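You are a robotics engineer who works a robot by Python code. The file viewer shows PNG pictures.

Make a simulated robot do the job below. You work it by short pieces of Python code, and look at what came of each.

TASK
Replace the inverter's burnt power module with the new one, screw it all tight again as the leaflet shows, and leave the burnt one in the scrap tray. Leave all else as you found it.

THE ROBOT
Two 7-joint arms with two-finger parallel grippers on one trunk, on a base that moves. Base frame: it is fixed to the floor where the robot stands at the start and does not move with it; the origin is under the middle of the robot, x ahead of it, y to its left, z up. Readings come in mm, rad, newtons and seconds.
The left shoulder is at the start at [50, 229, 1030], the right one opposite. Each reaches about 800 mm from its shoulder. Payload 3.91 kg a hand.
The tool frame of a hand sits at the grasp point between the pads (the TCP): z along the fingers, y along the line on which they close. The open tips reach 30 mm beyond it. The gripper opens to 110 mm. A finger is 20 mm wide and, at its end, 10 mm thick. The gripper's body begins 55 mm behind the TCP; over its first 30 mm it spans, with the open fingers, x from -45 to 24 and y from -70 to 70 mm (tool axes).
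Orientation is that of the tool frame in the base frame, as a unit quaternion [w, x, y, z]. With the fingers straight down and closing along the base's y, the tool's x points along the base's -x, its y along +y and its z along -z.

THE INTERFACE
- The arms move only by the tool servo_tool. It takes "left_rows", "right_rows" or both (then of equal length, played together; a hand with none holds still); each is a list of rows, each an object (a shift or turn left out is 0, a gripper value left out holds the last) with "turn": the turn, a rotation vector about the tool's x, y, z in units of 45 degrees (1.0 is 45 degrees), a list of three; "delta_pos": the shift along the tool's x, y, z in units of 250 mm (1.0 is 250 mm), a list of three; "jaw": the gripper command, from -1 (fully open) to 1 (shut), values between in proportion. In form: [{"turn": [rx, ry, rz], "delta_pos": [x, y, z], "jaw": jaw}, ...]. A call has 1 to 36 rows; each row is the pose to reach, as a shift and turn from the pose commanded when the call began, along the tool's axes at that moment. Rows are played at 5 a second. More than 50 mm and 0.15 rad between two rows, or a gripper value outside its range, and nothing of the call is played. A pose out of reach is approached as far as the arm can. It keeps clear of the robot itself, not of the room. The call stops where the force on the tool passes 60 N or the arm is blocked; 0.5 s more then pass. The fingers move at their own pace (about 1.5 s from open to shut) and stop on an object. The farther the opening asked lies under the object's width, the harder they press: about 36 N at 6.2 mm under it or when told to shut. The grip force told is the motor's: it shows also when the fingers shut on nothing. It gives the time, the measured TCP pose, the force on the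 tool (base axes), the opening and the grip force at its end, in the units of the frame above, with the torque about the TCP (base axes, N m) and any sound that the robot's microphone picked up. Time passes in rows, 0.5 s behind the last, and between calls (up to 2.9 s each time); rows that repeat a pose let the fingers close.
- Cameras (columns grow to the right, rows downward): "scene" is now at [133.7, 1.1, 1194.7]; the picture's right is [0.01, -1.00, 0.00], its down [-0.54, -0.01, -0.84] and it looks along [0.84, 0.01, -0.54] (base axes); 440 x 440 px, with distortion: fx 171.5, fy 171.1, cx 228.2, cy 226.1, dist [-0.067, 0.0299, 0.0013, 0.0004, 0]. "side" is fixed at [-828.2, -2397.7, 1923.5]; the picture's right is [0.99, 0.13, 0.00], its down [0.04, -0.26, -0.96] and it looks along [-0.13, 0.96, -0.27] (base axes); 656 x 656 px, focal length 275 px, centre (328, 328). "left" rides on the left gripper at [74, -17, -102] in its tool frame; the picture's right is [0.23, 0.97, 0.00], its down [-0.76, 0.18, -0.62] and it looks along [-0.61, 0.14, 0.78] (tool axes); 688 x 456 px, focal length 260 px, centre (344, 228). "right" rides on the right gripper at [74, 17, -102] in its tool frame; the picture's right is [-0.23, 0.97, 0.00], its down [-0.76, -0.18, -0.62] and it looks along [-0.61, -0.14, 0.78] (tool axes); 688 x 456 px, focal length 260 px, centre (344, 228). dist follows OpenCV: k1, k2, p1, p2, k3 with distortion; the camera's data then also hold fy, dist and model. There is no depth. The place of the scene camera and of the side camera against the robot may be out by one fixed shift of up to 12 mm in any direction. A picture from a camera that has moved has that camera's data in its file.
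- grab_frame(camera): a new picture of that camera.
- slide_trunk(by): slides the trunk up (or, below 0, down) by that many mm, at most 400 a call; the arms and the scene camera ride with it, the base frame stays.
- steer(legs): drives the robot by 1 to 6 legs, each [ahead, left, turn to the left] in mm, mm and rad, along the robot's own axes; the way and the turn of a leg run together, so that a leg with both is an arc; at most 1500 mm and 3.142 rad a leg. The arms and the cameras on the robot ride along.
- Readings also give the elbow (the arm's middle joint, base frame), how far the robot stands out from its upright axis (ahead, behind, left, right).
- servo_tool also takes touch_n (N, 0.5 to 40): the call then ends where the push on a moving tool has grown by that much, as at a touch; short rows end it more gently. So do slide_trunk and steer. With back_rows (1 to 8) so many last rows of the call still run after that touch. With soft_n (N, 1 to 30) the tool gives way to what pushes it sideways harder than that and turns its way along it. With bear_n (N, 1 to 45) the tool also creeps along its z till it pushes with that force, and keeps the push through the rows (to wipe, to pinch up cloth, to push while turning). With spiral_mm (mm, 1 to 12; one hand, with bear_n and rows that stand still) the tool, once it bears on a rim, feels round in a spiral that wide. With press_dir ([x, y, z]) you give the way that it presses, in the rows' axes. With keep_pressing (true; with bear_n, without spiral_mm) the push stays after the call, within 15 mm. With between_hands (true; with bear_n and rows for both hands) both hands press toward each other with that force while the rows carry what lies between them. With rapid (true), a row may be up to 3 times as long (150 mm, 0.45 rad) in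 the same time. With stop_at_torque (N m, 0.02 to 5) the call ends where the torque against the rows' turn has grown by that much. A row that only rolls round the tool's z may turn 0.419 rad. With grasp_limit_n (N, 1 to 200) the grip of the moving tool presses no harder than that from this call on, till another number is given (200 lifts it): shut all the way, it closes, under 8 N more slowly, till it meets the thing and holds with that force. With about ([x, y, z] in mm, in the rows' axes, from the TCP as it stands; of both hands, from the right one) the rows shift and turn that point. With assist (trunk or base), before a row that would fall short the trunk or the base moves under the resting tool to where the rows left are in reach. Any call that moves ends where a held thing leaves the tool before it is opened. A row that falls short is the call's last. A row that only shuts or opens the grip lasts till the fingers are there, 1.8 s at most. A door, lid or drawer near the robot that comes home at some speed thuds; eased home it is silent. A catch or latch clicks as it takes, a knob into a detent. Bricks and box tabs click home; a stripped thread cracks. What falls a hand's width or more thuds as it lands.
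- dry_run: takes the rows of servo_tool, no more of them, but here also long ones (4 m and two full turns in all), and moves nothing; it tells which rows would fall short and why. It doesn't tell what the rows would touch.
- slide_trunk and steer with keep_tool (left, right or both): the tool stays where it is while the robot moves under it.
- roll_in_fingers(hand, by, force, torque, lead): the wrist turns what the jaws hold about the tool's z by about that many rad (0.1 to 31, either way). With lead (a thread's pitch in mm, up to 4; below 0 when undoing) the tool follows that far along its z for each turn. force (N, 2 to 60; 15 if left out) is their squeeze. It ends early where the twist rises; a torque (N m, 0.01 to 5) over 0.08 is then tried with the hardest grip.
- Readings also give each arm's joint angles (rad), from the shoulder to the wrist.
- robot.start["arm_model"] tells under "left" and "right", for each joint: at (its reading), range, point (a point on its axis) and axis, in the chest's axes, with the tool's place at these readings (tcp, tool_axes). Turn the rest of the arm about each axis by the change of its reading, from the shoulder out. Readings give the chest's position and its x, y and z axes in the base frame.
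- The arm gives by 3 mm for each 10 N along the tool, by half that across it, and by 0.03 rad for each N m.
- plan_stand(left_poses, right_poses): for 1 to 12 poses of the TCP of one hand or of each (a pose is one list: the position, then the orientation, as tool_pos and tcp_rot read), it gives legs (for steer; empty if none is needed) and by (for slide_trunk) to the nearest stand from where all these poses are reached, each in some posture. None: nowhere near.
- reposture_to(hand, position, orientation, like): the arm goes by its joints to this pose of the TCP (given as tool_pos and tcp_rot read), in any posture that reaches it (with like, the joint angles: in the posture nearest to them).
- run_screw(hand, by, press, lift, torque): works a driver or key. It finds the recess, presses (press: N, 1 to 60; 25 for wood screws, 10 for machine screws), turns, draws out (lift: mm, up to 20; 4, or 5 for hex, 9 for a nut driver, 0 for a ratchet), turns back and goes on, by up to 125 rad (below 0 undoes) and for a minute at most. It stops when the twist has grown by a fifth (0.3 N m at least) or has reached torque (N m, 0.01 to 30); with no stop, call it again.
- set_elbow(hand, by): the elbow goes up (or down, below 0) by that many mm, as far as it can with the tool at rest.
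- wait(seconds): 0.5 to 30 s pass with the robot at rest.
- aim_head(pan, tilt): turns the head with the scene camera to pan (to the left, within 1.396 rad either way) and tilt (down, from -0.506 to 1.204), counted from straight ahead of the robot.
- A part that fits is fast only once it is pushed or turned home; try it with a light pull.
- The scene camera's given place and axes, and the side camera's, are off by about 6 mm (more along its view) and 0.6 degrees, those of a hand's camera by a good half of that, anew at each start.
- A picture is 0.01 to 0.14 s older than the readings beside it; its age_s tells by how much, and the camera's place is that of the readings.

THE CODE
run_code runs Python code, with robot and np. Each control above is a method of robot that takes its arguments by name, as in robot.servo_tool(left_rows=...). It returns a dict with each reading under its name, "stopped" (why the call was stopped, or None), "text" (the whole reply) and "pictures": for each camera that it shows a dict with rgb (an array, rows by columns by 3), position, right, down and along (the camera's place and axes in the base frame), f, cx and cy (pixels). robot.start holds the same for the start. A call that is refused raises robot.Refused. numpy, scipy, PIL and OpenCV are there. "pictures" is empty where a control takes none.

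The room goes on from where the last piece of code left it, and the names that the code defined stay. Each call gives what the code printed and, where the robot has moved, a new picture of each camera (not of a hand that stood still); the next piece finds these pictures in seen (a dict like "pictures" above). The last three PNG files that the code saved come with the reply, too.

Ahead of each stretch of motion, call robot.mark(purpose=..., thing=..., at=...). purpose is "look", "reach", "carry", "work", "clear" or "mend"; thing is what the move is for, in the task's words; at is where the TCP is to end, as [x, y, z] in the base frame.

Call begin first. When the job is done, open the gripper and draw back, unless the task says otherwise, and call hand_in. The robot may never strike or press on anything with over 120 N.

Request:
begin()

```text
The code runs in /workdir/runs/start0.
time: 0.0
left_tool_pos: [389.9, 144.0, 1032.7]
left_tcp_rot: [0.0, -0.001, 1.0, 0.0]
left_wrist_force: [-0.6, 0.6, -0.1]
left_torque: [0.01, 0.02, 0.04]
left_grip_width: 109.9
left_grip_force: 0.1
left_joint angles: [1.859, 0.665, -1.286, 1.845, -1.206, 1.941, -1.859]
left_elbow: [292.5, 403.0, 1108.2]
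right_tool_pos: [317.5, -152.8, 1065.4]
right_tcp_rot: [-0.001, 0.0, 1.0, 0.0]
right_wrist_force: [0.2, -0.4, -0.3]
right_torque: [-0.01, -0.03, 0.0]
right_grip_width: 110.4
right_grip_force: 0.2
right_joint angles: [1.906, 0.71, -1.136, 2.019, -1.011, 2.011, -1.648]
right_elbow: [280.2, -416.9, 1120.3]
trunk travel left (down, up): [-250.0, 253.0]
robot x, y, heading: [1.5, 4.4, 0.003]
stands out: [436.0, 295.0, 471.0, 486.0]
chest position: [0.8, 0.1, 1029.5]
chest axes: [[1.0, 0.0, 0.0], [0.0, 1.0, 0.0], [0.0, 0.0, 1.0]]
head pan, tilt: [0.01, 0.565]
at 0 s; pictures: scene, right, left, side
```

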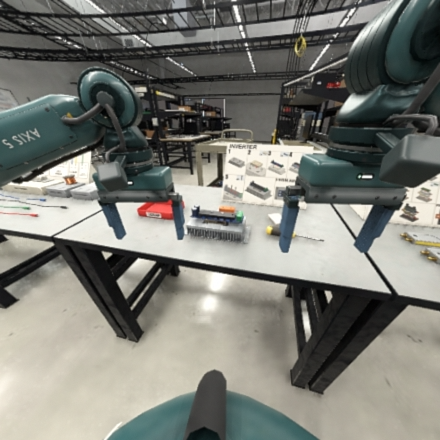

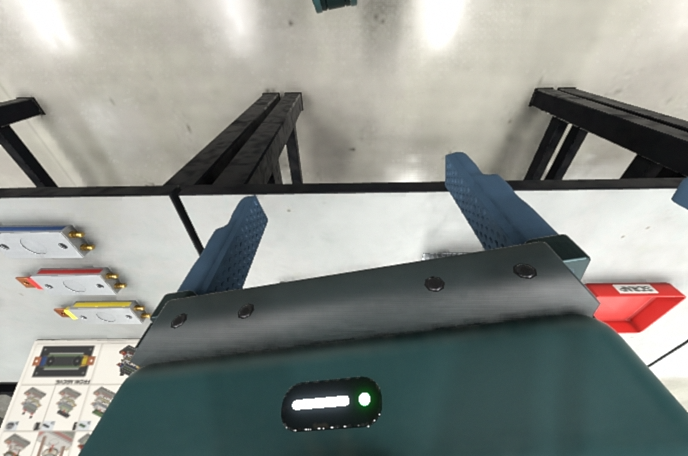

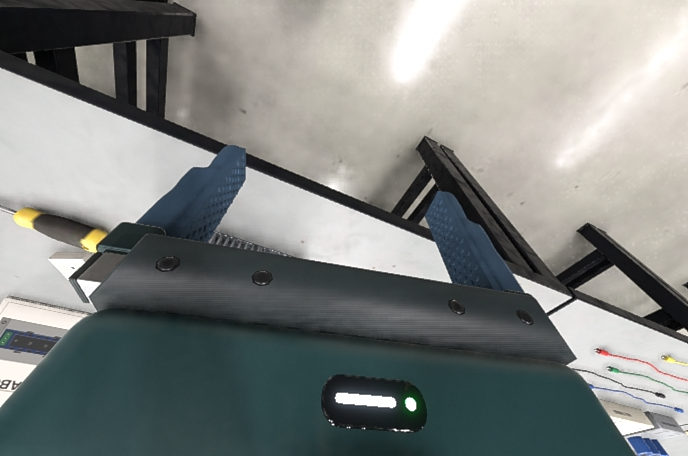

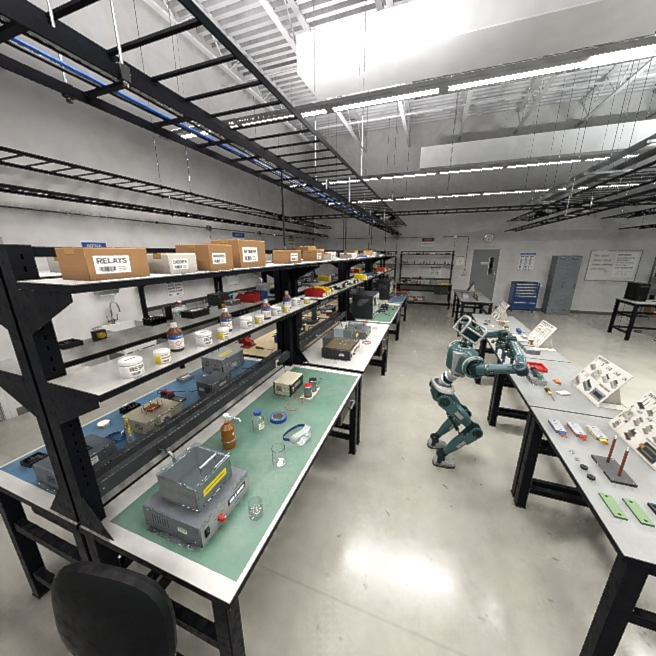

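```python
from PIL import Image
import cv2, json
print(robot.start.keys())
print(robot.start['text'])
print(robot.start['arm_model'])
P=robot.start['pictures']
for k,v in P.items(): print(k,{a:b for a,b in v.items() if a!='rgb'})
def crop(p,box,s,name):
    im=Image.fromarray(p['rgb']).crop(box); im=im.resize((int(im.width*s),int(im.height*s)),Image.BICUBIC); im.save(name)
crop(P['scene'],(120,130,350,270),5,'a.png')
crop(P['side'],(470,300,656,460),5,'b.png')
```

```text
dict_keys(['stopped', 'text', 'time', 'left_tool_pos', 'left_tcp_rot', 'left_wrist_force', 'left_torque', 'left_grip_width', 'left_grip_force', 'left_joint angles', 'left_elbow', 'right_tool_pos', 'right_tcp_rot', 'right_wrist_force', 'right_torque', 'right_grip_width', 'right_grip_force', 'right_joint angles', 'right_elbow', 'trunk travel left (down, up)', 'robot x, y, heading', 'stands out', 'chest position', 'chest axes', 'head pan, tilt', 'pictures', 'arm_model'])
time: 0.0
left_tool_pos: [389.9, 144.0, 1032.7]
left_tcp_rot: [0.0, -0.001, 1.0, 0.0]
left_wrist_force: [-0.6, 0.6, -0.1]
left_torque: [0.01, 0.02, 0.04]
left_grip_width: 109.9
left_grip_force: 0.1
left_joint angles: [1.859, 0.665, -1.286, 1.845, -1.206, 1.941, -1.859]
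left_elbow: [292.5, 403.0, 1108.2]
right_tool_pos: [317.5, -152.8, 1065.4]
right_tcp_rot: [-0.001, 0.0, 1.0, 0.0]
right_wrist_force: [0.2, -0.4, -0.3]
right_torque: [-0.01, -0.03, 0.0]
right_grip_width: 110.4
right_grip_force: 0.2
right_joint angles: [1.906, 0.71, -1.136, 2.019, -1.011, 2.011, -1.648]
right_elbow: [280.2, -416.9, 1120.3]
trunk travel left (down, up): [-250.0, 253.0]
robot x, y, heading: [1.5, 4.4, 0.003]
stands out: [436.0, 295.0, 471.0, 486.0]
chest position: [0.8, 0.1, 1029.5]
chest axes: [[1.0, 0.0, 0.0], [0.0, 1.0, 0.0], [0.0, 0.0, 1.0]]
head pan, tilt: [0.01, 0.565]
{'left': {'at': [1.8586, 0.66584, -1.28596, 1.84481, -1.20585, 1.94011, -1.8593], 'range': [[-1.15192, 2.96706], [-0.40143, 2.56563], [-2.56563, 2.56563], [0.03491, 2.51327], [-2.86234, 2.86234], [-2.00713, 2.00713], [-3.00197, 3.00197]], 'point': [[50.0, 164.6, 0.0], [50.0, 229.0, 0.0], [120.1, 286.4, 20.8], [293.5, 405.4, 77.9], [336.3, 327.4, 119.3], [390.6, 145.1, 192.9], [390.7, 145.1, 137.9]], 'axis': [[0.0, -1.0, 0.0], [-0.2838, 0.0, 0.9589], [-0.7541, -0.6177, -0.2232], [0.4388, -0.221, -0.871], [-0.2665, 0.8937, -0.361], [0.9583, 0.2859, 0.0004], [-0.0004, 0.0, 1.0]], 'slides': [False, False, False, False, False, False, False], 'tcp': [390.7, 145.1, 2.9], 'tool_axes': [[-1.0, -0.0014, -0.0004], [-0.0014, 1.0, 0.0], [0.0004, 0.0, -1.0]]}, 'right': {'at': [1.90538, 0.71087, -1.13691, 2.019, -1.01107, 2.00992, -1.64759], 'range': [[-1.15192, 2.96706], [-0.40143, 2.56563], [-2.56563, 2.56563], [0.03491, 2.51327], [-2.86234, 2.86234], [-2.00713, 2.00713], [-3.00197, 3.00197]], 'point': [[50.0, -164.6, 0.0], [50.0, -229.0, 0.0], [116.6, -289.7, 23.1], [280.3, -417.5, 89.0], [303.5, -336.7, 139.4], [317.7, -152.6, 226.2], [317.7, -152.6, 171.2]], 'axis': [[0.0, -1.0, 0.0], [0.3284, 0.0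, -0.9445], [0.7158, -0.6525, 0.2489], [-0.5571, -0.3186, 0.7669], [0.0694, 0.9024, 0.4252], [-0.9971, 0.0767, -0.0001], [0.0001, 0.0, -1.0]], 'slides': [False, False, False, False, False, False, False], 'tcp': [317.7, -152.6, 36.2], 'tool_axes': [[-1.0, -0.0001, -0.0001], [-0.0001, 1.0, 0.0], [0.0001, 0.0, -1.0]]}}
scene {'position': array([1.3370e+02, 1.1000e+00, 1.1947e+03]), 'right': array([ 0.0105, -0.9999,  0.    ]), 'down': array([-0.5358, -0.0056, -0.8444]), 'along': array([ 0.8443,  0.0088, -0.5358]), 'f': 171.5, 'cx': 228.2, 'cy': 226.1, 'fy': 171.1, 'dist': array([-0.067 ,  0.0299,  0.0013,  0.0004,  0.    ]), 'model': 'radial', 'age_s': 0.025}
right {'position': array([ 245.1, -135.8, 1167.8]), 'right': array([ 2.264e-01,  9.741e-01, -6.000e-04]), 'down': array([ 0.7623, -0.1768,  0.6227]), 'along': array([ 0.6064, -0.1414, -0.7825]), 'f': 260.3, 'cx': 344.0, 'cy': 228.0, 'age_s': 0.014}
left {'position': array([ 316.3,  125.4, 1135. ]), 'right': array([-0.2282,  0.9736, -0.    ]), 'down': array([0.7612, 0.1785, 0.6235]), 'along': array([ 0.6071,  0.1423, -0.7818]), 'f': 260.3, 'cx': 344.0, 'cy': 228.0, 'age_s': 0.043}
side {'position': array([ -828.2, -2397.7,  1923.5]), 'right': array([0.991 , 0.1342, 0.    ]), 'down': array([ 0.0357, -0.2634, -0.964 ]), 'along': array([-0.1294,  0.9553, -0.2658]), 'f': 275.2, 'cx': 328.0, 'cy': 328.0, 'age_s': 0.057}
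at 0 s; pictures: a.png, b.png
```

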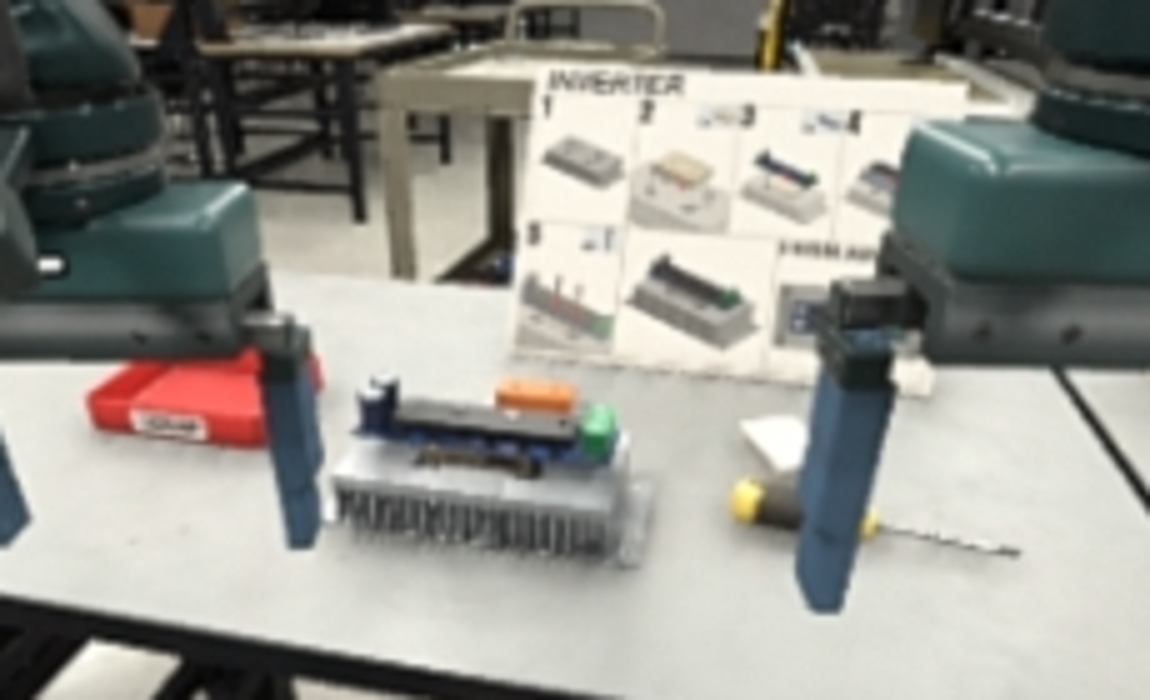

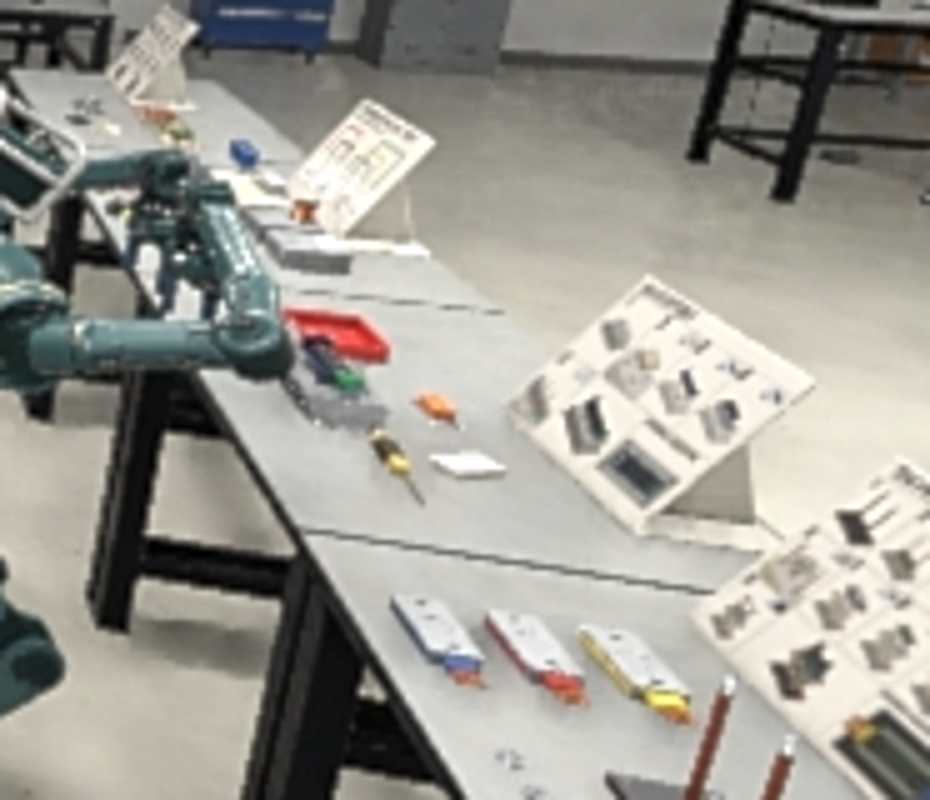

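```python
from scipy.spatial.transform import Rotation as Rot, Slerp
np.set_printoptions(precision=2,suppress=True,linewidth=160)
def Kof(p): return np.array([[p['f'],0,p['cx']],[0,p.get('fy',p['f']),p['cy']],[0,0,1.]])
def Rof(p): return np.array([p['right'],p['down'],p['along']],float)
def ray(p,u,v):
    if 'dist' in p:
        x,y=cv2.undistortPointsIter(np.array([[[u,v]]],float),Kof(p),np.array(p['dist'],float),None,None,(3,50,1e-9))[0,0]
    else: x,y=(u-p['cx'])/p['f'],(v-p['cy'])/p['f']
    d=Rof(p).T@np.array([x,y,1]); return np.array(p['position'],float),d/np.linalg.norm(d)
def onz(p,u,v,z):
    o,d=ray(p,u,v); return o+d*(z-o[2])/d[2]
def proj(p,X):
    X=np.atleast_2d(np.array(X,float)); c=(X-p['position'])@Rof(p).T
    uv,_=cv2.projectPoints(c,np.zeros(3),np.zeros(3),Kof(p),np.array(p.get('dist',np.zeros(5)),float))
    return uv[:,0].squeeze()
def tri(*obs):
    A=np.zeros((3,3));b=np.zeros(3);rs=[]
    for p,u,v in obs:
        o,d=ray(p,u,v);M=np.eye(3)-np.outer(d,d);A+=M;b+=M@o;rs.append((o,M))
    X=np.linalg.solve(A,b); return X,[round(float(np.linalg.norm(M@(X-o))),2) for o,M in rs]
S=P['scene'];D=P['side']
def s(u,v): return (S,120+u/5,130+v/5)
def d(u,v): return (D,470+u/5,300+v/5)
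print('tip',tri(s(1020,552),d(424,503)))
print('handle end',tri(s(738,500),d(377,437)))
print('orange',tri(s(535,395),d(436,406)))
print('green',tri(s(597,425),d(350,378)))
print('leaf TL',tri(s(538,66),d(648,277)))
print('leaf TR',tri(s(968,85),d(816,378)))
print('leaf BL',tri(s(512,358),d(507,408)))
print('leaf BR',tri(s(932,394),d(640,533)))
print('table corner',tri((S,392,294),d(298,531)))
print('handle end',tri(s(738,500),(P['left'],92,241)))
print('handle front',tri(s(875,522),(P['left'],16,214)))
print('table corner R',tri((S,392,294),(P['right'],166,186)))
print('table corner L',tri((S,53,238),(P['left'],578,297)))
```

```text
tip (array([ 613.64, -330.66,  839.88]), [5.83, 5.83])
handle end (array([ 657.03, -137.1 ,  852.74]), [5.1, 5.1])
orange (array([838.33,  14.32, 845.8 ]), [4.76, 4.76])
green (array([664.5 , -32.35, 909.6 ]), [4.48, 4.48])
leaf TL (array([1110.04,   15.94, 1094.79]), [5.83, 5.83])
leaf TR (array([1016.9 , -395.88, 1096.17]), [9.02, 9.02])
leaf BL (array([966.61,  41.37, 831.45]), [10.83, 10.83])
leaf BR (array([ 878.83, -369.77,  832.46]), [6.98, 6.98])
table corner (array([ 401.42, -411.09,  826.67]), [2.24, 2.24])
handle end (array([ 582.73, -118.67,  899.89]), [3.33, 3.33])
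handle front (array([ 573.44, -204.6 ,  887.71]), [1.33, 1.33])
table corner R (array([ 357.42, -370.33,  880.37]), [16.71, 16.71])
table corner L (array([604.56, 634.54, 841.33]), [0.97, 0.97])
at 0 s; pictures: none, as the robot has not moved
```

```python
for z in (830,840):
    pts=[onz(S,u,v,z) for u,v in [(53,238),(120,249.5),(245,270),(392,294)]]
    print(np.array(pts)); e=pts[0]-pts[-1]; print(np.degrees(np.arctan2(e[0],e[1])))
    print('inv',onz(*s(330,530),z),onz(*s(640,566),z),'tray',onz(*s(95,432),z),onz(*s(260,446),z),'mod',onz(*s(790,445),z+10),'drv',onz(*s(738,500),z+14),onz(*s(1020,552),z+5))
R_=P['right'];L_=P['left']
print(onz(R_,166,186,835),onz(R_,680,178,835),onz(L_,0,62,835),onz(L_,578,297,835))
crop(R_,(0,200,200,456),4,'a.png');crop(L_,(0,160,300,400),4,'b.png')
```

```text
[[ 620.66  656.88  830.  ]
 [ 559.31  366.23  830.  ]
 [ 476.16  -42.94  830.  ]
 [ 396.29 -405.51  830.  ]]
11.925307163852349
inv [639.23 160.49 830.  ] [599.33 -62.01 830.  ] tray [785.4  404.47 830.  ] [761.22 247.83 830.  ] mod [ 750.14 -199.39  840.  ] drv [ 660.97 -139.02  844.  ] [ 610.43 -330.84  835.  ]
[[ 607.31  638.9   840.  ]
 [ 547.64  356.22  840.  ]
 [ 466.77  -41.74  840.  ]
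 [ 389.09 -394.36  840.  ]]
11.925307163852352
inv [625.37 156.12 840.  ] [586.56 -60.28 840.  ] tray [767.53 393.41 840.  ] [744.01 241.06 840.  ] mod [ 732.76 -193.73  850.  ] drv [ 645.93 -135.03  854.  ] [ 597.17 -321.61  845.  ]
[ 369.   -429.54  835.  ] [522.36 288.07 835.  ] [ 423.96 -194.64  835.  ] [610.08 643.55 835.  ]
at 0 s; pictures: a.png, b.png
```

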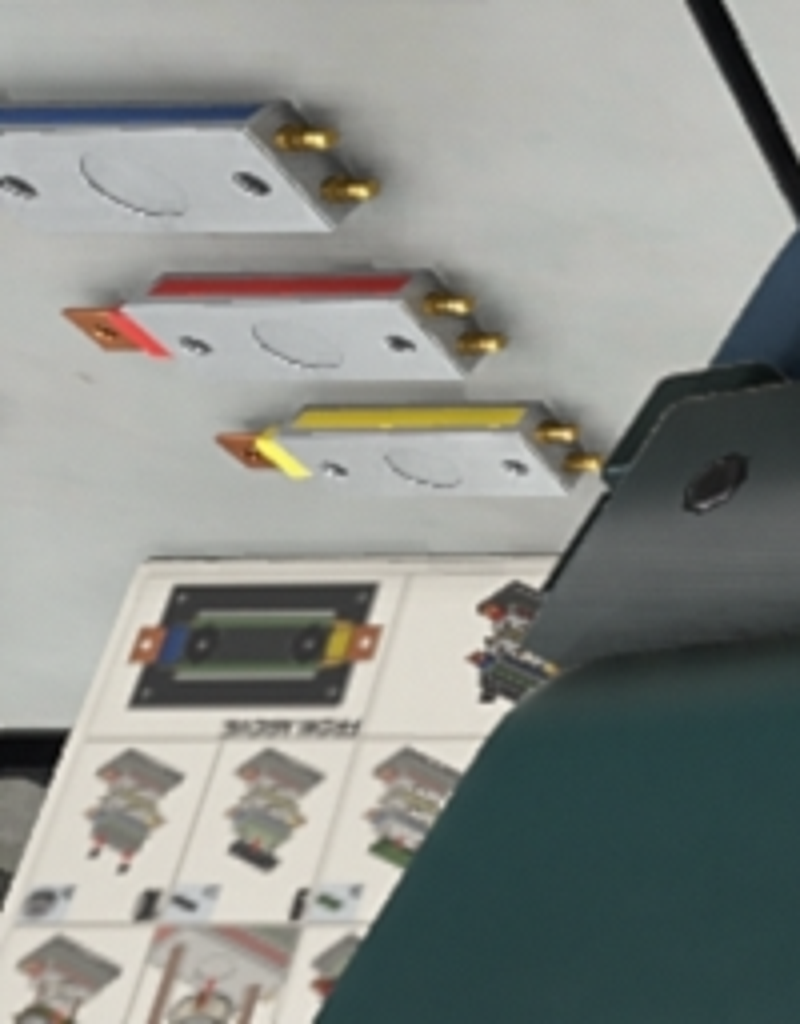

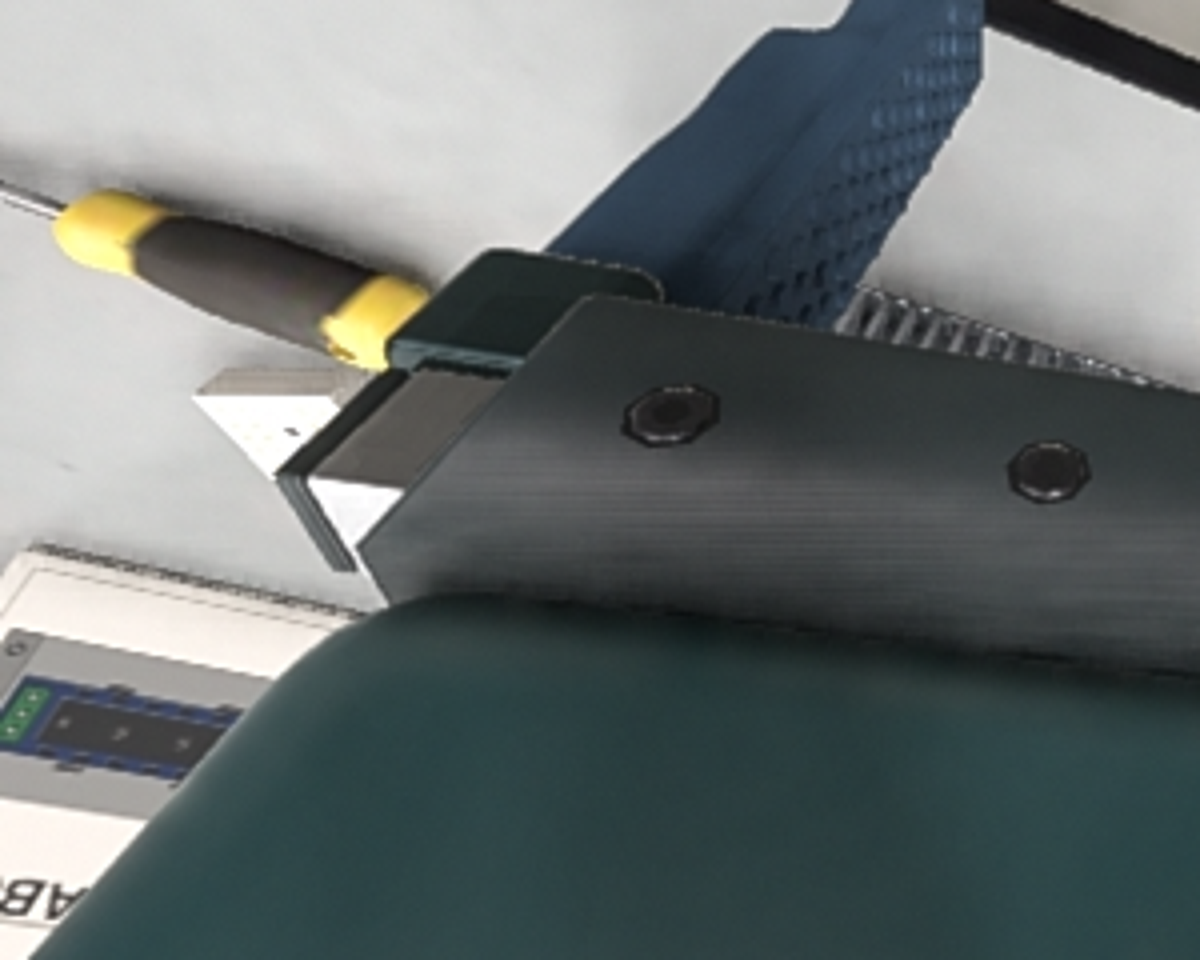

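```python
last=dict(robot.start)
def show(r,keys=None):
    for k in (keys or ['stopped','time','left_tool_pos','left_tcp_rot','left_wrist_force','left_grip_width','right_tool_pos','right_tcp_rot','right_wrist_force','right_grip_width']):
        if k in r: print(k,r[k])
robot.mark(purpose='reach',thing='inverter',at=[485,-75,1065])
last=robot.steer(legs=[[188,156,-0.211]])
print(last['text'])
```

```text
time: 2.1
left_tool_pos: [610.1, 192.4, 1032.9]
left_tcp_rot: [0.001, 0.107, 0.994, 0.0]
left_wrist_force: [0.0, -0.4, 0.0]
left_torque: [0.03, 0.03, -0.01]
left_grip_width: 109.9
left_grip_force: 0.1
left_joint angles: [1.859, 0.665, -1.286, 1.845, -1.206, 1.941, -1.859]
left_elbow: [570.2, 466.4, 1110.0]
right_tool_pos: [475.1, -81.6, 1066.0]
right_tcp_rot: [0.0, 0.107, 0.994, 0.0]
right_wrist_force: [-0.1, 0.6, -0.7]
right_torque: [0.0, 0.01, -0.03]
right_grip_width: 110.4
right_grip_force: 0.0
right_joint angles: [1.906, 0.71, -1.136, 2.019, -1.011, 2.011, -1.648]
right_elbow: [381.2, -334.1, 1117.5]
trunk travel left (down, up): [-250.0, 253.0]
robot x, y, heading: [202.3, 138.0, -0.212]
stands out: [435.0, 295.0, 471.0, 486.0]
chest position: [197.7, 135.4, 1029.4]
chest axes: [[0.977, -0.2131, 0.0003], [0.2131, 0.977, 0.0002], [-0.0003, -0.0001, 1.0]]
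head pan, tilt: [0.01, 0.565]
at 2 s; pictures: scene, right, left, side
```

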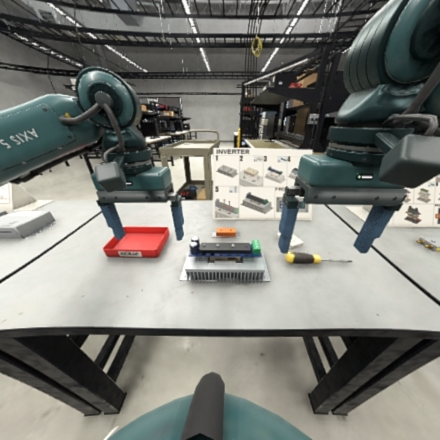

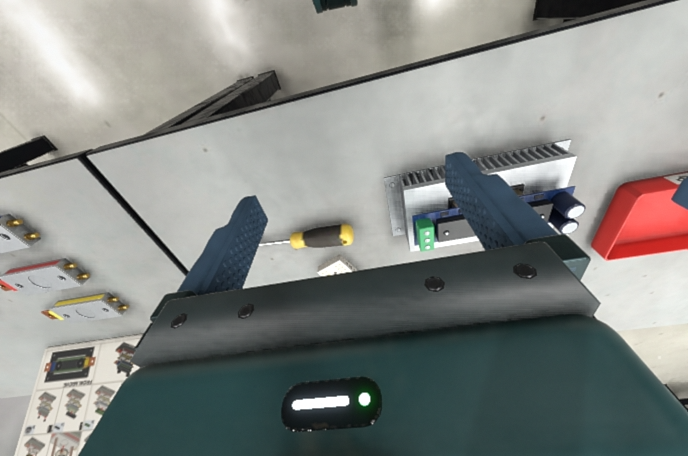

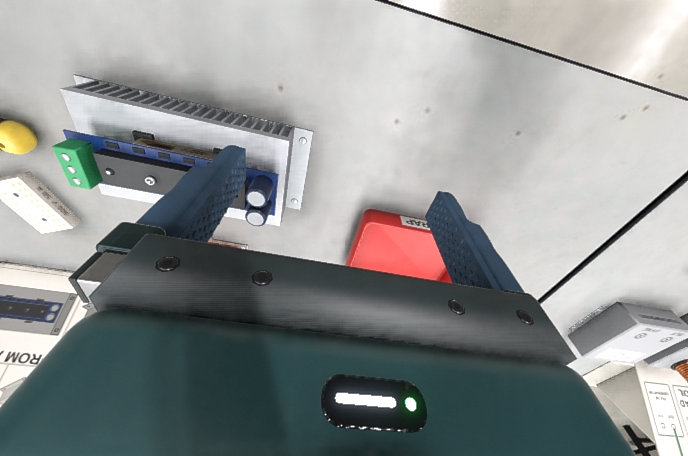

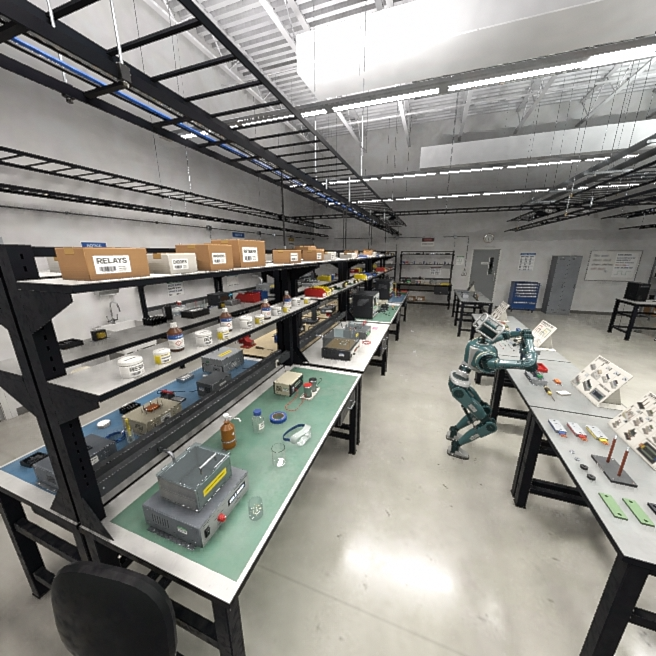

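```python
P1=dict(seen)
def crop(p,box,s,name,flip=False):
    im=Image.fromarray(p['rgb']).crop(box); im=im.resize((int(im.width*s),int(im.height*s)),Image.BICUBIC)
    if flip: im=im.rotate(180)
    im.save(name)
crop(P1['scene'],(160,140,360,300),6,'a.png')
crop(P1['left'],(0,60,330,270),4,'b.png')
crop(P1['right'],(240,120,600,290),4,'c.png')
```

```text
at 2 s; pictures: a.png, b.png, c.png
```

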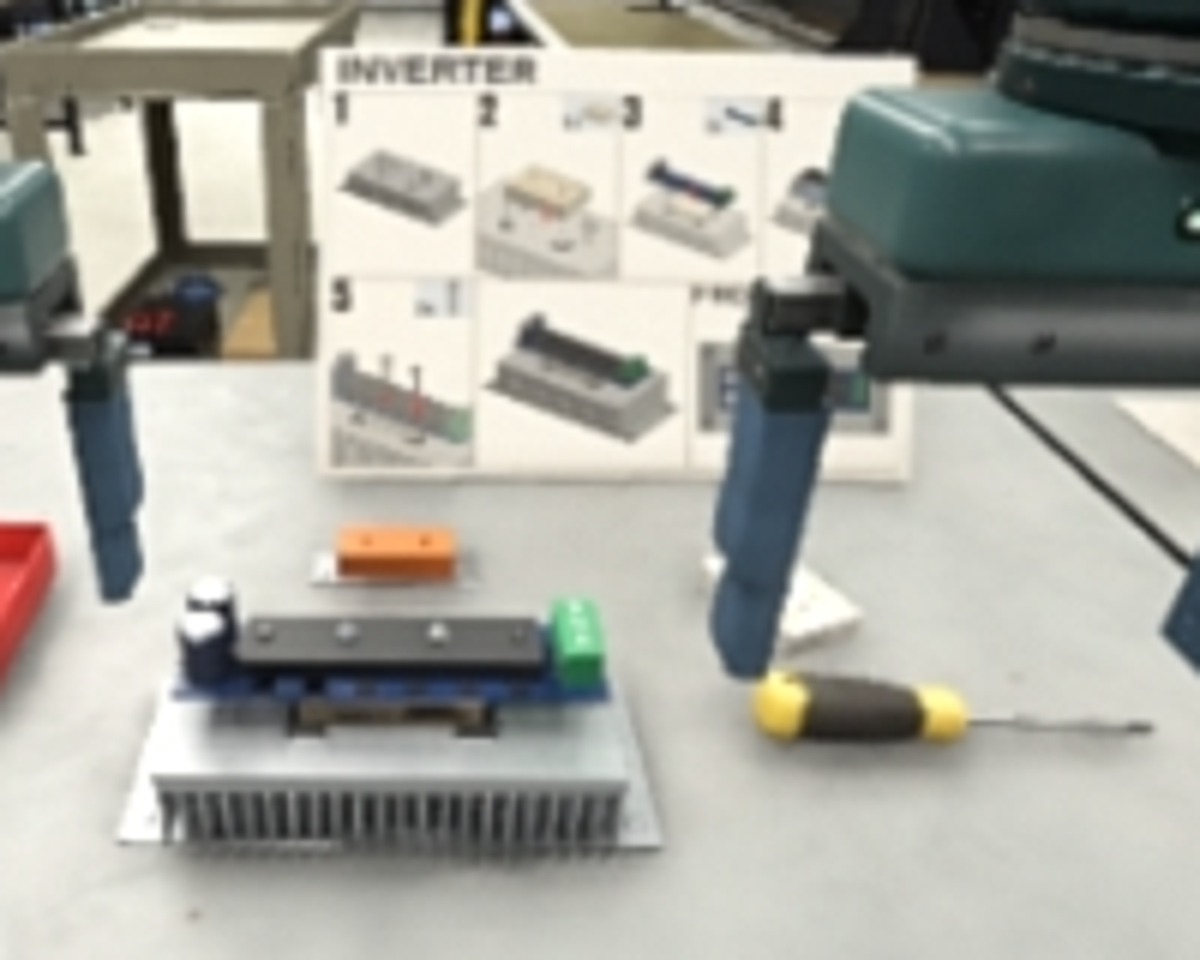

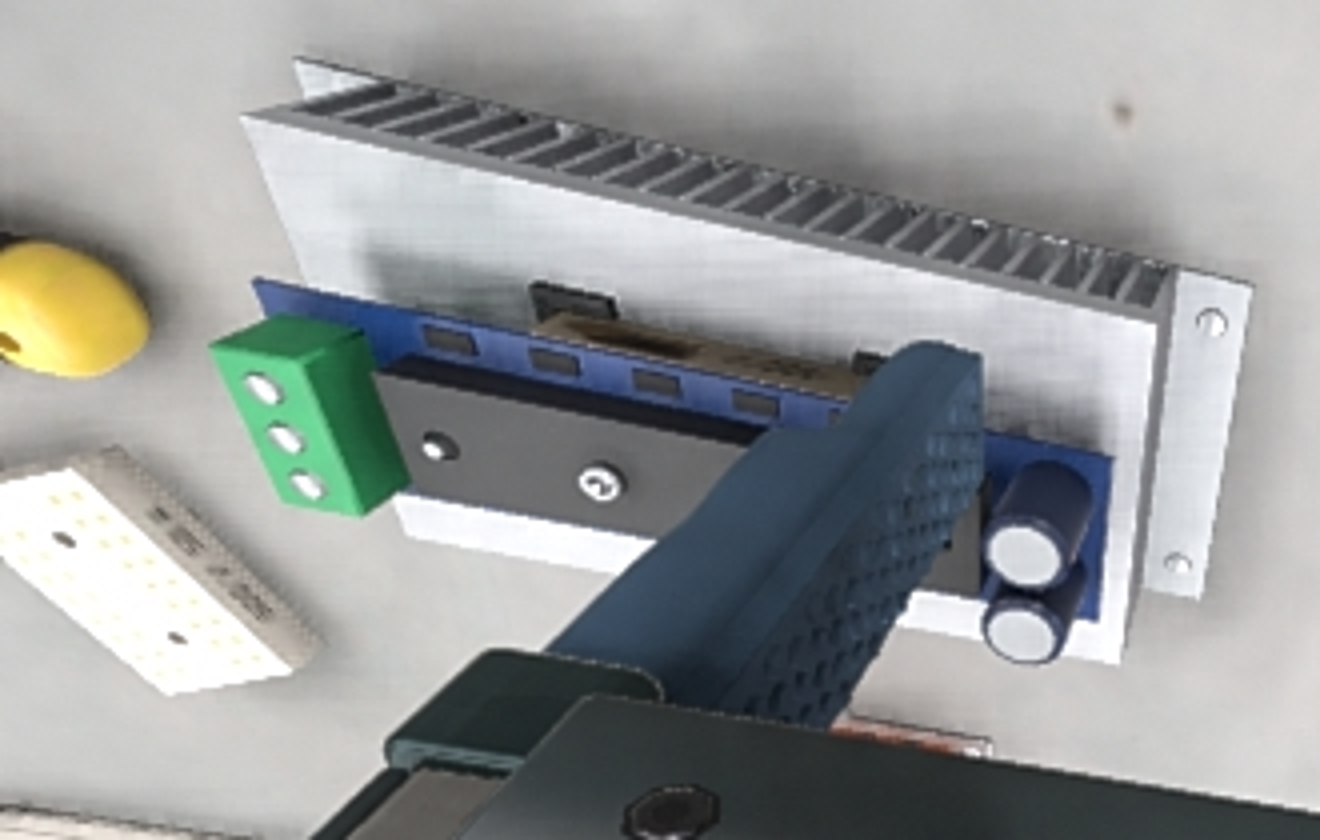

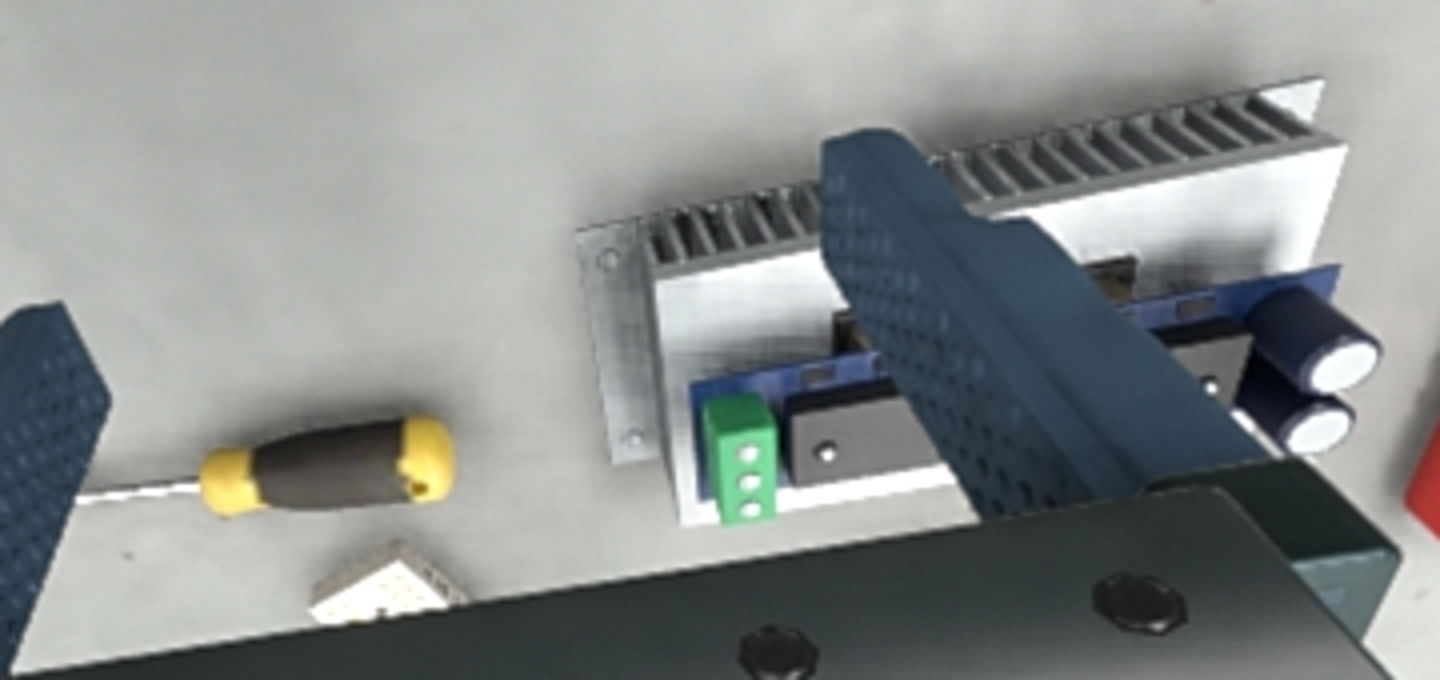

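```python
TH=-0.212; O=np.array([202.3,138.0,0]); RW=Rot.from_euler('z',TH).as_matrix()
def W(X): return (np.array(X,float)-O)@RW
def B(w): return np.array(w,float)@RW.T+O
def a(u,v): return (P1['scene'],160+u/6-.5,140+v/6-.5)
def b(u,v): return (P1['left'],u/4-.5,60+v/4-.5)
def c(u,v): return (P1['right'],240+u/4-.5,120+v/4-.5)
def T(n,*o):
    X,e=tri(*o); print(n,W(X),e); return W(X)
T('base FR',b(294,57),c(577,230),a(662,847))
T('base FL',b(1254,287),c(1325,77),a(117,840))
T('top FR',b(241,115),c(653,279))
T('top FL',b(1156,322),c(1347,146))
T('top BR',b(406,535),c(680,525))
T('pcb FR',b(252,279),c(690,381))
T('pcb FL',b(1113,457),c(1340,264))
T('pin R',b(434,446),c(826,452))
T('cap',b(1025,555),c(1341,366))
T('g1',b(262,386),c(748,452))
T('g3',b(306,485),c(750,510))
T('screwR',b(600,483),a(437,632))
T('handle end',b(150,320),c(453,458),a(754,706))
T('mod corner',b(72,468),c(402,560))
for n,o,z in [('h1',a(366,541),860),('h2',a(425,541),860),('tip',a(1152,727),842),('lBL',a(318,480),835),('lBR',a(908,480),835)]: print(n,W(onz(*o,z)))
robot.mark(purpose='reach',thing='screwdriver',at=[475,-82,1216])
last=robot.slide_trunk(by=150)
print(last['text'])
```

```text
base FR [ 413.09 -116.83  850.76] [3.98, 9.01, 11.9]
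base FL [414.89 113.2  849.37] [4.08, 6.72, 10.03]
top FR [ 414.17 -106.66  885.15] [0.85, 0.85]
top FL [415.41  89.1  885.06] [1.51, 1.51]
top BR [ 520.58 -106.75  886.27] [0.79, 0.79]
pcb FR [ 441.96 -101.1   903.82] [0.54, 0.54]
pcb FL [443.98  84.37 902.03] [1.03, 1.03]
pin R [467.67 -63.99 917.58] [1.12, 1.12]
cap [457.89  70.86 929.86] [0.78, 0.78]
g1 [455.72 -89.04 924.65] [1.14, 1.14]
g3 [479.89 -89.35 924.71] [1.2, 1.2]
screwR [450.16 -11.45 940.37] [1.46, 1.46]
handle end [ 491.12 -175.84  858.28] [5.79, 10.22, 12.5]
mod corner [ 539.21 -217.63  860.85] [1.13, 1.13]
h1 [633.83  27.61 860.  ]
h2 [634.09  -7.09 860.  ]
tip [ 496.74 -367.66  842.  ]
lBL [748.12  66.85 835.  ]
lBR [ 752.34 -348.58  835.  ]
time: 4.6
left_tool_pos: [611.3, 193.5, 1183.1]
left_tcp_rot: [0.001, 0.107, 0.994, 0.0]
left_wrist_force: [-0.6, -0.4, -0.3]
left_torque: [-0.01, 0.01, -0.02]
left_grip_width: 109.9
left_grip_force: 0.1
left_joint angles: [1.857, 0.667, -1.285, 1.847, -1.208, 1.939, -1.859]
left_elbow: [574.4, 469.8, 1258.5]
right_tool_pos: [475.6, -82.3, 1215.8]
right_tcp_rot: [0.0, 0.107, 0.994, 0.0]
right_wrist_force: [-1.1, 0.2, 0.0]
right_torque: [-0.01, -0.02, 0.03]
right_grip_width: 110.4
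right_grip_force: 0.1
right_joint angles: [1.904, 0.712, -1.138, 2.021, -1.012, 2.009, -1.648]
right_elbow: [380.1, -331.9, 1267.9]
trunk travel left (down, up): [-400.0, 103.0]
robot x, y, heading: [202.7, 138.2, -0.212]
stands out: [436.0, 295.0, 471.0, 486.0]
chest position: [199.2, 134.9, 1181.2]
chest axes: [[0.977, -0.2132, -0.0002], [0.2132, 0.977, 0.0], [0.0002, 0.0, 1.0]]
head pan, tilt: [0.01, 0.565]
at 5 s; pictures: scene, right, left, side
```

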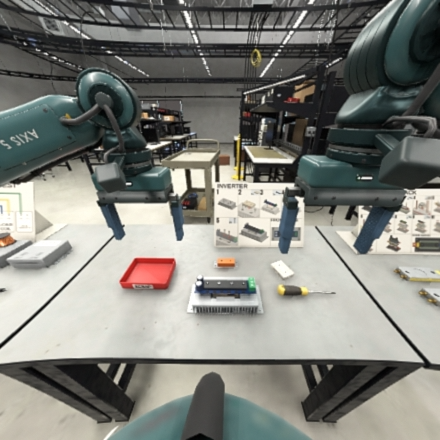

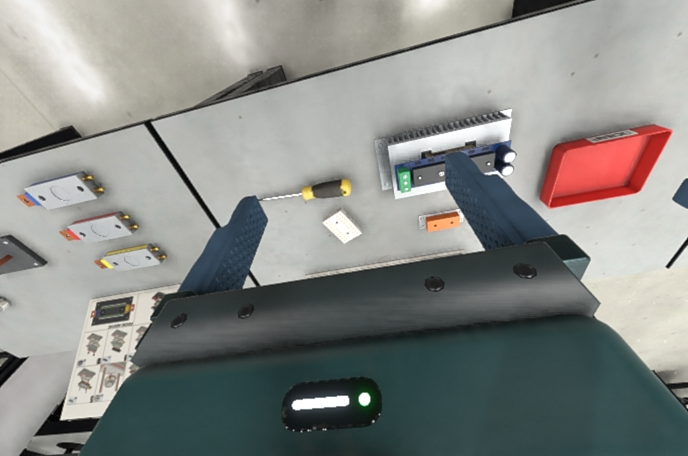

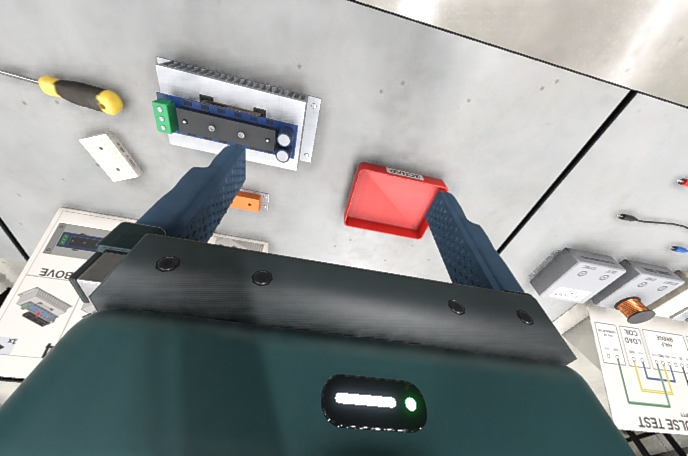

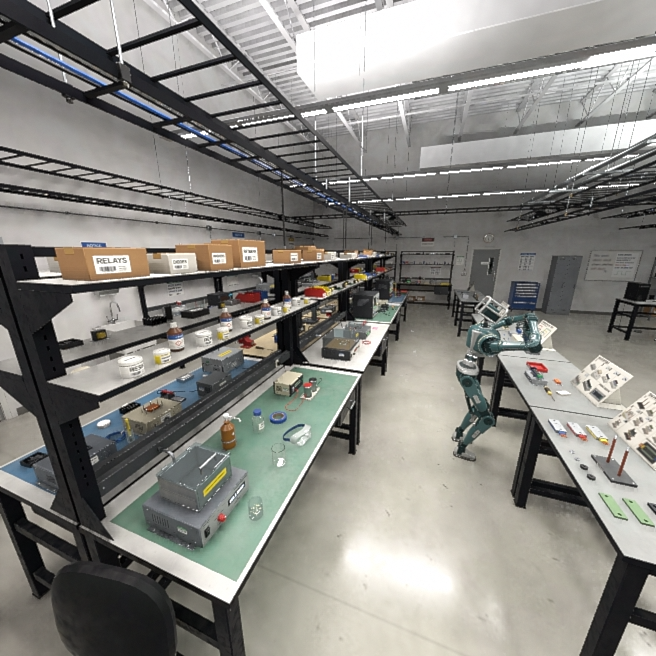

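```python
def q2R(q): return Rot.from_quat([q[1],q[2],q[3],q[0]]).as_matrix()
def R2q(R): x,y,z,w=Rot.from_matrix(R).as_quat(); return [w,x,y,z]
def pose(h,r=None):
    r=r or last; return W(r[h+'_tool_pos']),RW.T@q2R(r[h+'_tcp_rot'])
DOWN=np.diag([-1.,1,-1])
def Rz(d): return Rot.from_euler('z',d,degrees=True).as_matrix()
def Ry(d): return Rot.from_euler('y',d,degrees=True).as_matrix()
def Rx(d): return Rot.from_euler('x',d,degrees=True).as_matrix()
def jaw(w): return float(np.clip(1-2*w/110,-1,1))
def path(h,wps,step=36,rstep=0.125,n=None,blend=True):
    # wps: (pos,R) in the bench frame; returns eased poses with rounded corners
    p0,R0=pose(h); ps=[p0]+[np.array(w[0],float) for w in wps]; Rs=[R0]+[w[1] for w in wps]
    L=[max(np.linalg.norm(ps[i+1]-ps[i])/step,Rot.from_matrix(Rs[i].T@Rs[i+1]).magnitude()/rstep,1e-3) for i in range(len(wps))]
    cs=np.r_[0,np.cumsum(L)]; tot=cs[-1]; N=n or max(2,int(np.ceil(tot))+2)
    v=np.ones(N); 
    if N>=4: v[0]=.45;v[1]=.85;v[-1]=.35;v[-2]=.75
    ss=np.cumsum(v)/v.sum()*tot
    sl=Slerp(cs,Rot.from_matrix(np.array(Rs))); ps=np.array(ps)
    f=lambda s:np.array([np.interp(s,cs,ps[:,k]) for k in range(3)])
    out=[]
    for s_ in ss:
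        s_=min(s_,tot); w=min(0.7,s_,tot-s_) if blend else 0
        out.append((np.mean([f(x) for x in np.linspace(s_-w,s_+w,7)],0),sl(s_).as_matrix()))
    return out
def rows(h,poses,j=None):
    p0,R0=pose(h); out=[]
    for i,(p,R) in enumerate(poses):
        r={'delta_pos':[float(x) for x in R0.T@(p-p0)/250],'turn':[float(x) for x in Rot.from_matrix(R0.T@R).as_rotvec()/(np.pi/4)]}
        jj=j[i] if isinstance(j,list) else j
        if jj is not None: r['jaw']=jaw(jj)
        out.append(r)
    return out
def st(hs=('left','right')):
    if isinstance(hs,str): hs=[hs]
    print('t',last['time'],'stopped',last['stopped'])
    for h in hs:
        p,R=pose(h); print(h,p,'z',np.round(R[:,2],3).tolist(),'y',np.round(R[:,1],3).tolist(),'F',np.array(last[h+'_wrist_force'])@RW,'T',np.array(last[h+'_torque'])@RW,'w',last[h+'_grip_width'],last[h+'_grip_force'],'q',last[h+'_joint angles'])
    known=('time','left_','right_','trunk','robot x','stands','chest','head')
    for l in last['text'].split('\n'):
        if not l.startswith(known): print('  >',l)
def go(h,wps,j=None,step=36,rstep=0.125,n=None,dry=False,blend=True,**kw):
    global last
    rw=rows(h,path(h,wps,step,rstep,n,blend),j)
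    if dry: print(len(rw),robot.dry_run(**{h+'_rows':rw})['text']); return
    last=robot.servo_tool(**{h+'_rows':rw},**kw); st(h)
def mark(p,t,w): robot.mark(purpose=p,thing=t,at=[float(x) for x in B(w)])
P2=dict(seen)
CAM={}
for h in ('left','right'):
    p,R=pose(h); pic=P2[h]
    CAM[h]=(R.T@(W(pic['position'])-p),R.T@RW.T@Rof(pic).T); print(CAM[h])
Rl=Rz(3)@Ry(-41)@DOWN
dv=Rl@CAM['right'][1]@np.array([(355-344)/260.3,(135-228)/260.3,1]); dv/=np.linalg.norm(dv); print(dv)
cam=np.array([818,-141,960])-300*dv; pl=cam-Rl@CAM['right'][0]; print(cam,pl)
go('right',[(pl,Rl)],dry=True)
```

```text
(array([  75.12,  -19.25, -101.15]), array([[ 0.23, -0.76, -0.61],
       [ 0.97,  0.18,  0.14],
       [-0.  , -0.62,  0.78]]))
(array([  72.18,   18.46, -102.  ]), array([[-0.23, -0.76, -0.61],
       [ 0.97, -0.18, -0.14],
       [-0.  , -0.62,  0.78]]))
[ 0.87  0.01 -0.5 ]
[ 558.4  -144.12 1110.33] [ 680.6 -156.2 1080.7]
13 every row is in reach
at 5 s; pictures: scene, side
```

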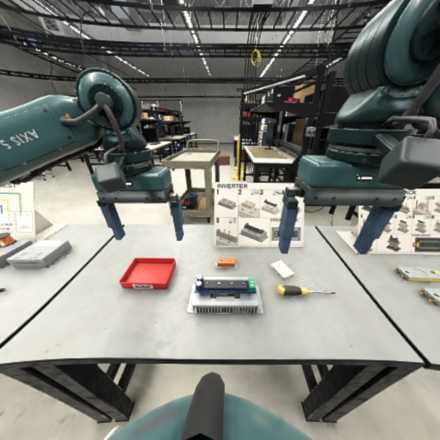

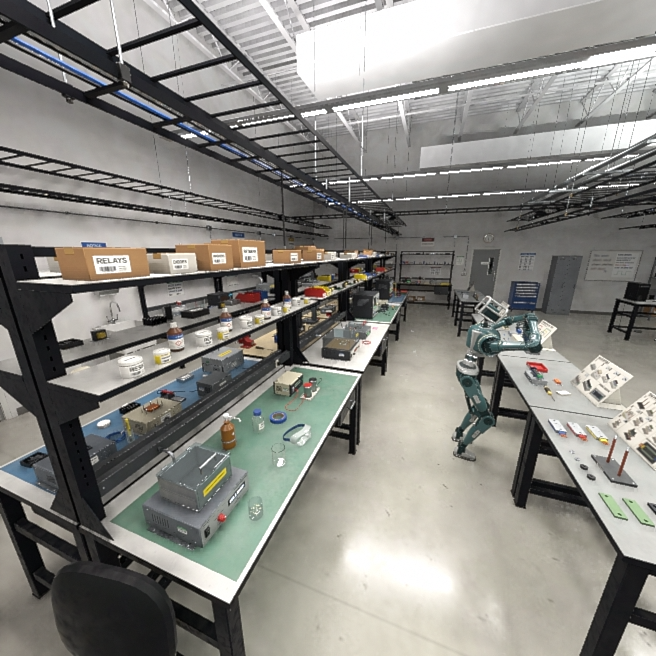

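```python
LOG=[]
def snap(h,tag):
    p=robot.grab_frame(camera=h); pic=p['pictures'][h]; pic=dict(pic); pic['tool']=pose(h); pic['hand']=h; pic['tag']=tag; LOG.append(pic); IM[tag]=pic; return pic
IM={}
for h in ('left','right'): snap(h,h[0]+'2')
mark('look','leaflet',pl)
go('right',[(pl,Rl)])
p=snap('right','leaf')
crop(p,(100,0,620,300),3,'a.png',flip=True)
```

```text
t 7.7 stopped None
right [ 678.73 -157.   1081.5 ] z [0.652, 0.031, -0.758] y [-0.052, 0.999, -0.005] F [ 0.43  0.4  -0.3 ] T [ 0.03 -0.03  0.  ] w 110.4 0.2 q [1.696, 0.478, -1.63, 1.26, -1.979, 1.091, -2.299]
  > right joints allow a turn about the tool's z of: [5.76, -0.698]
at 8 s; pictures: scene, right, side, a.png
```

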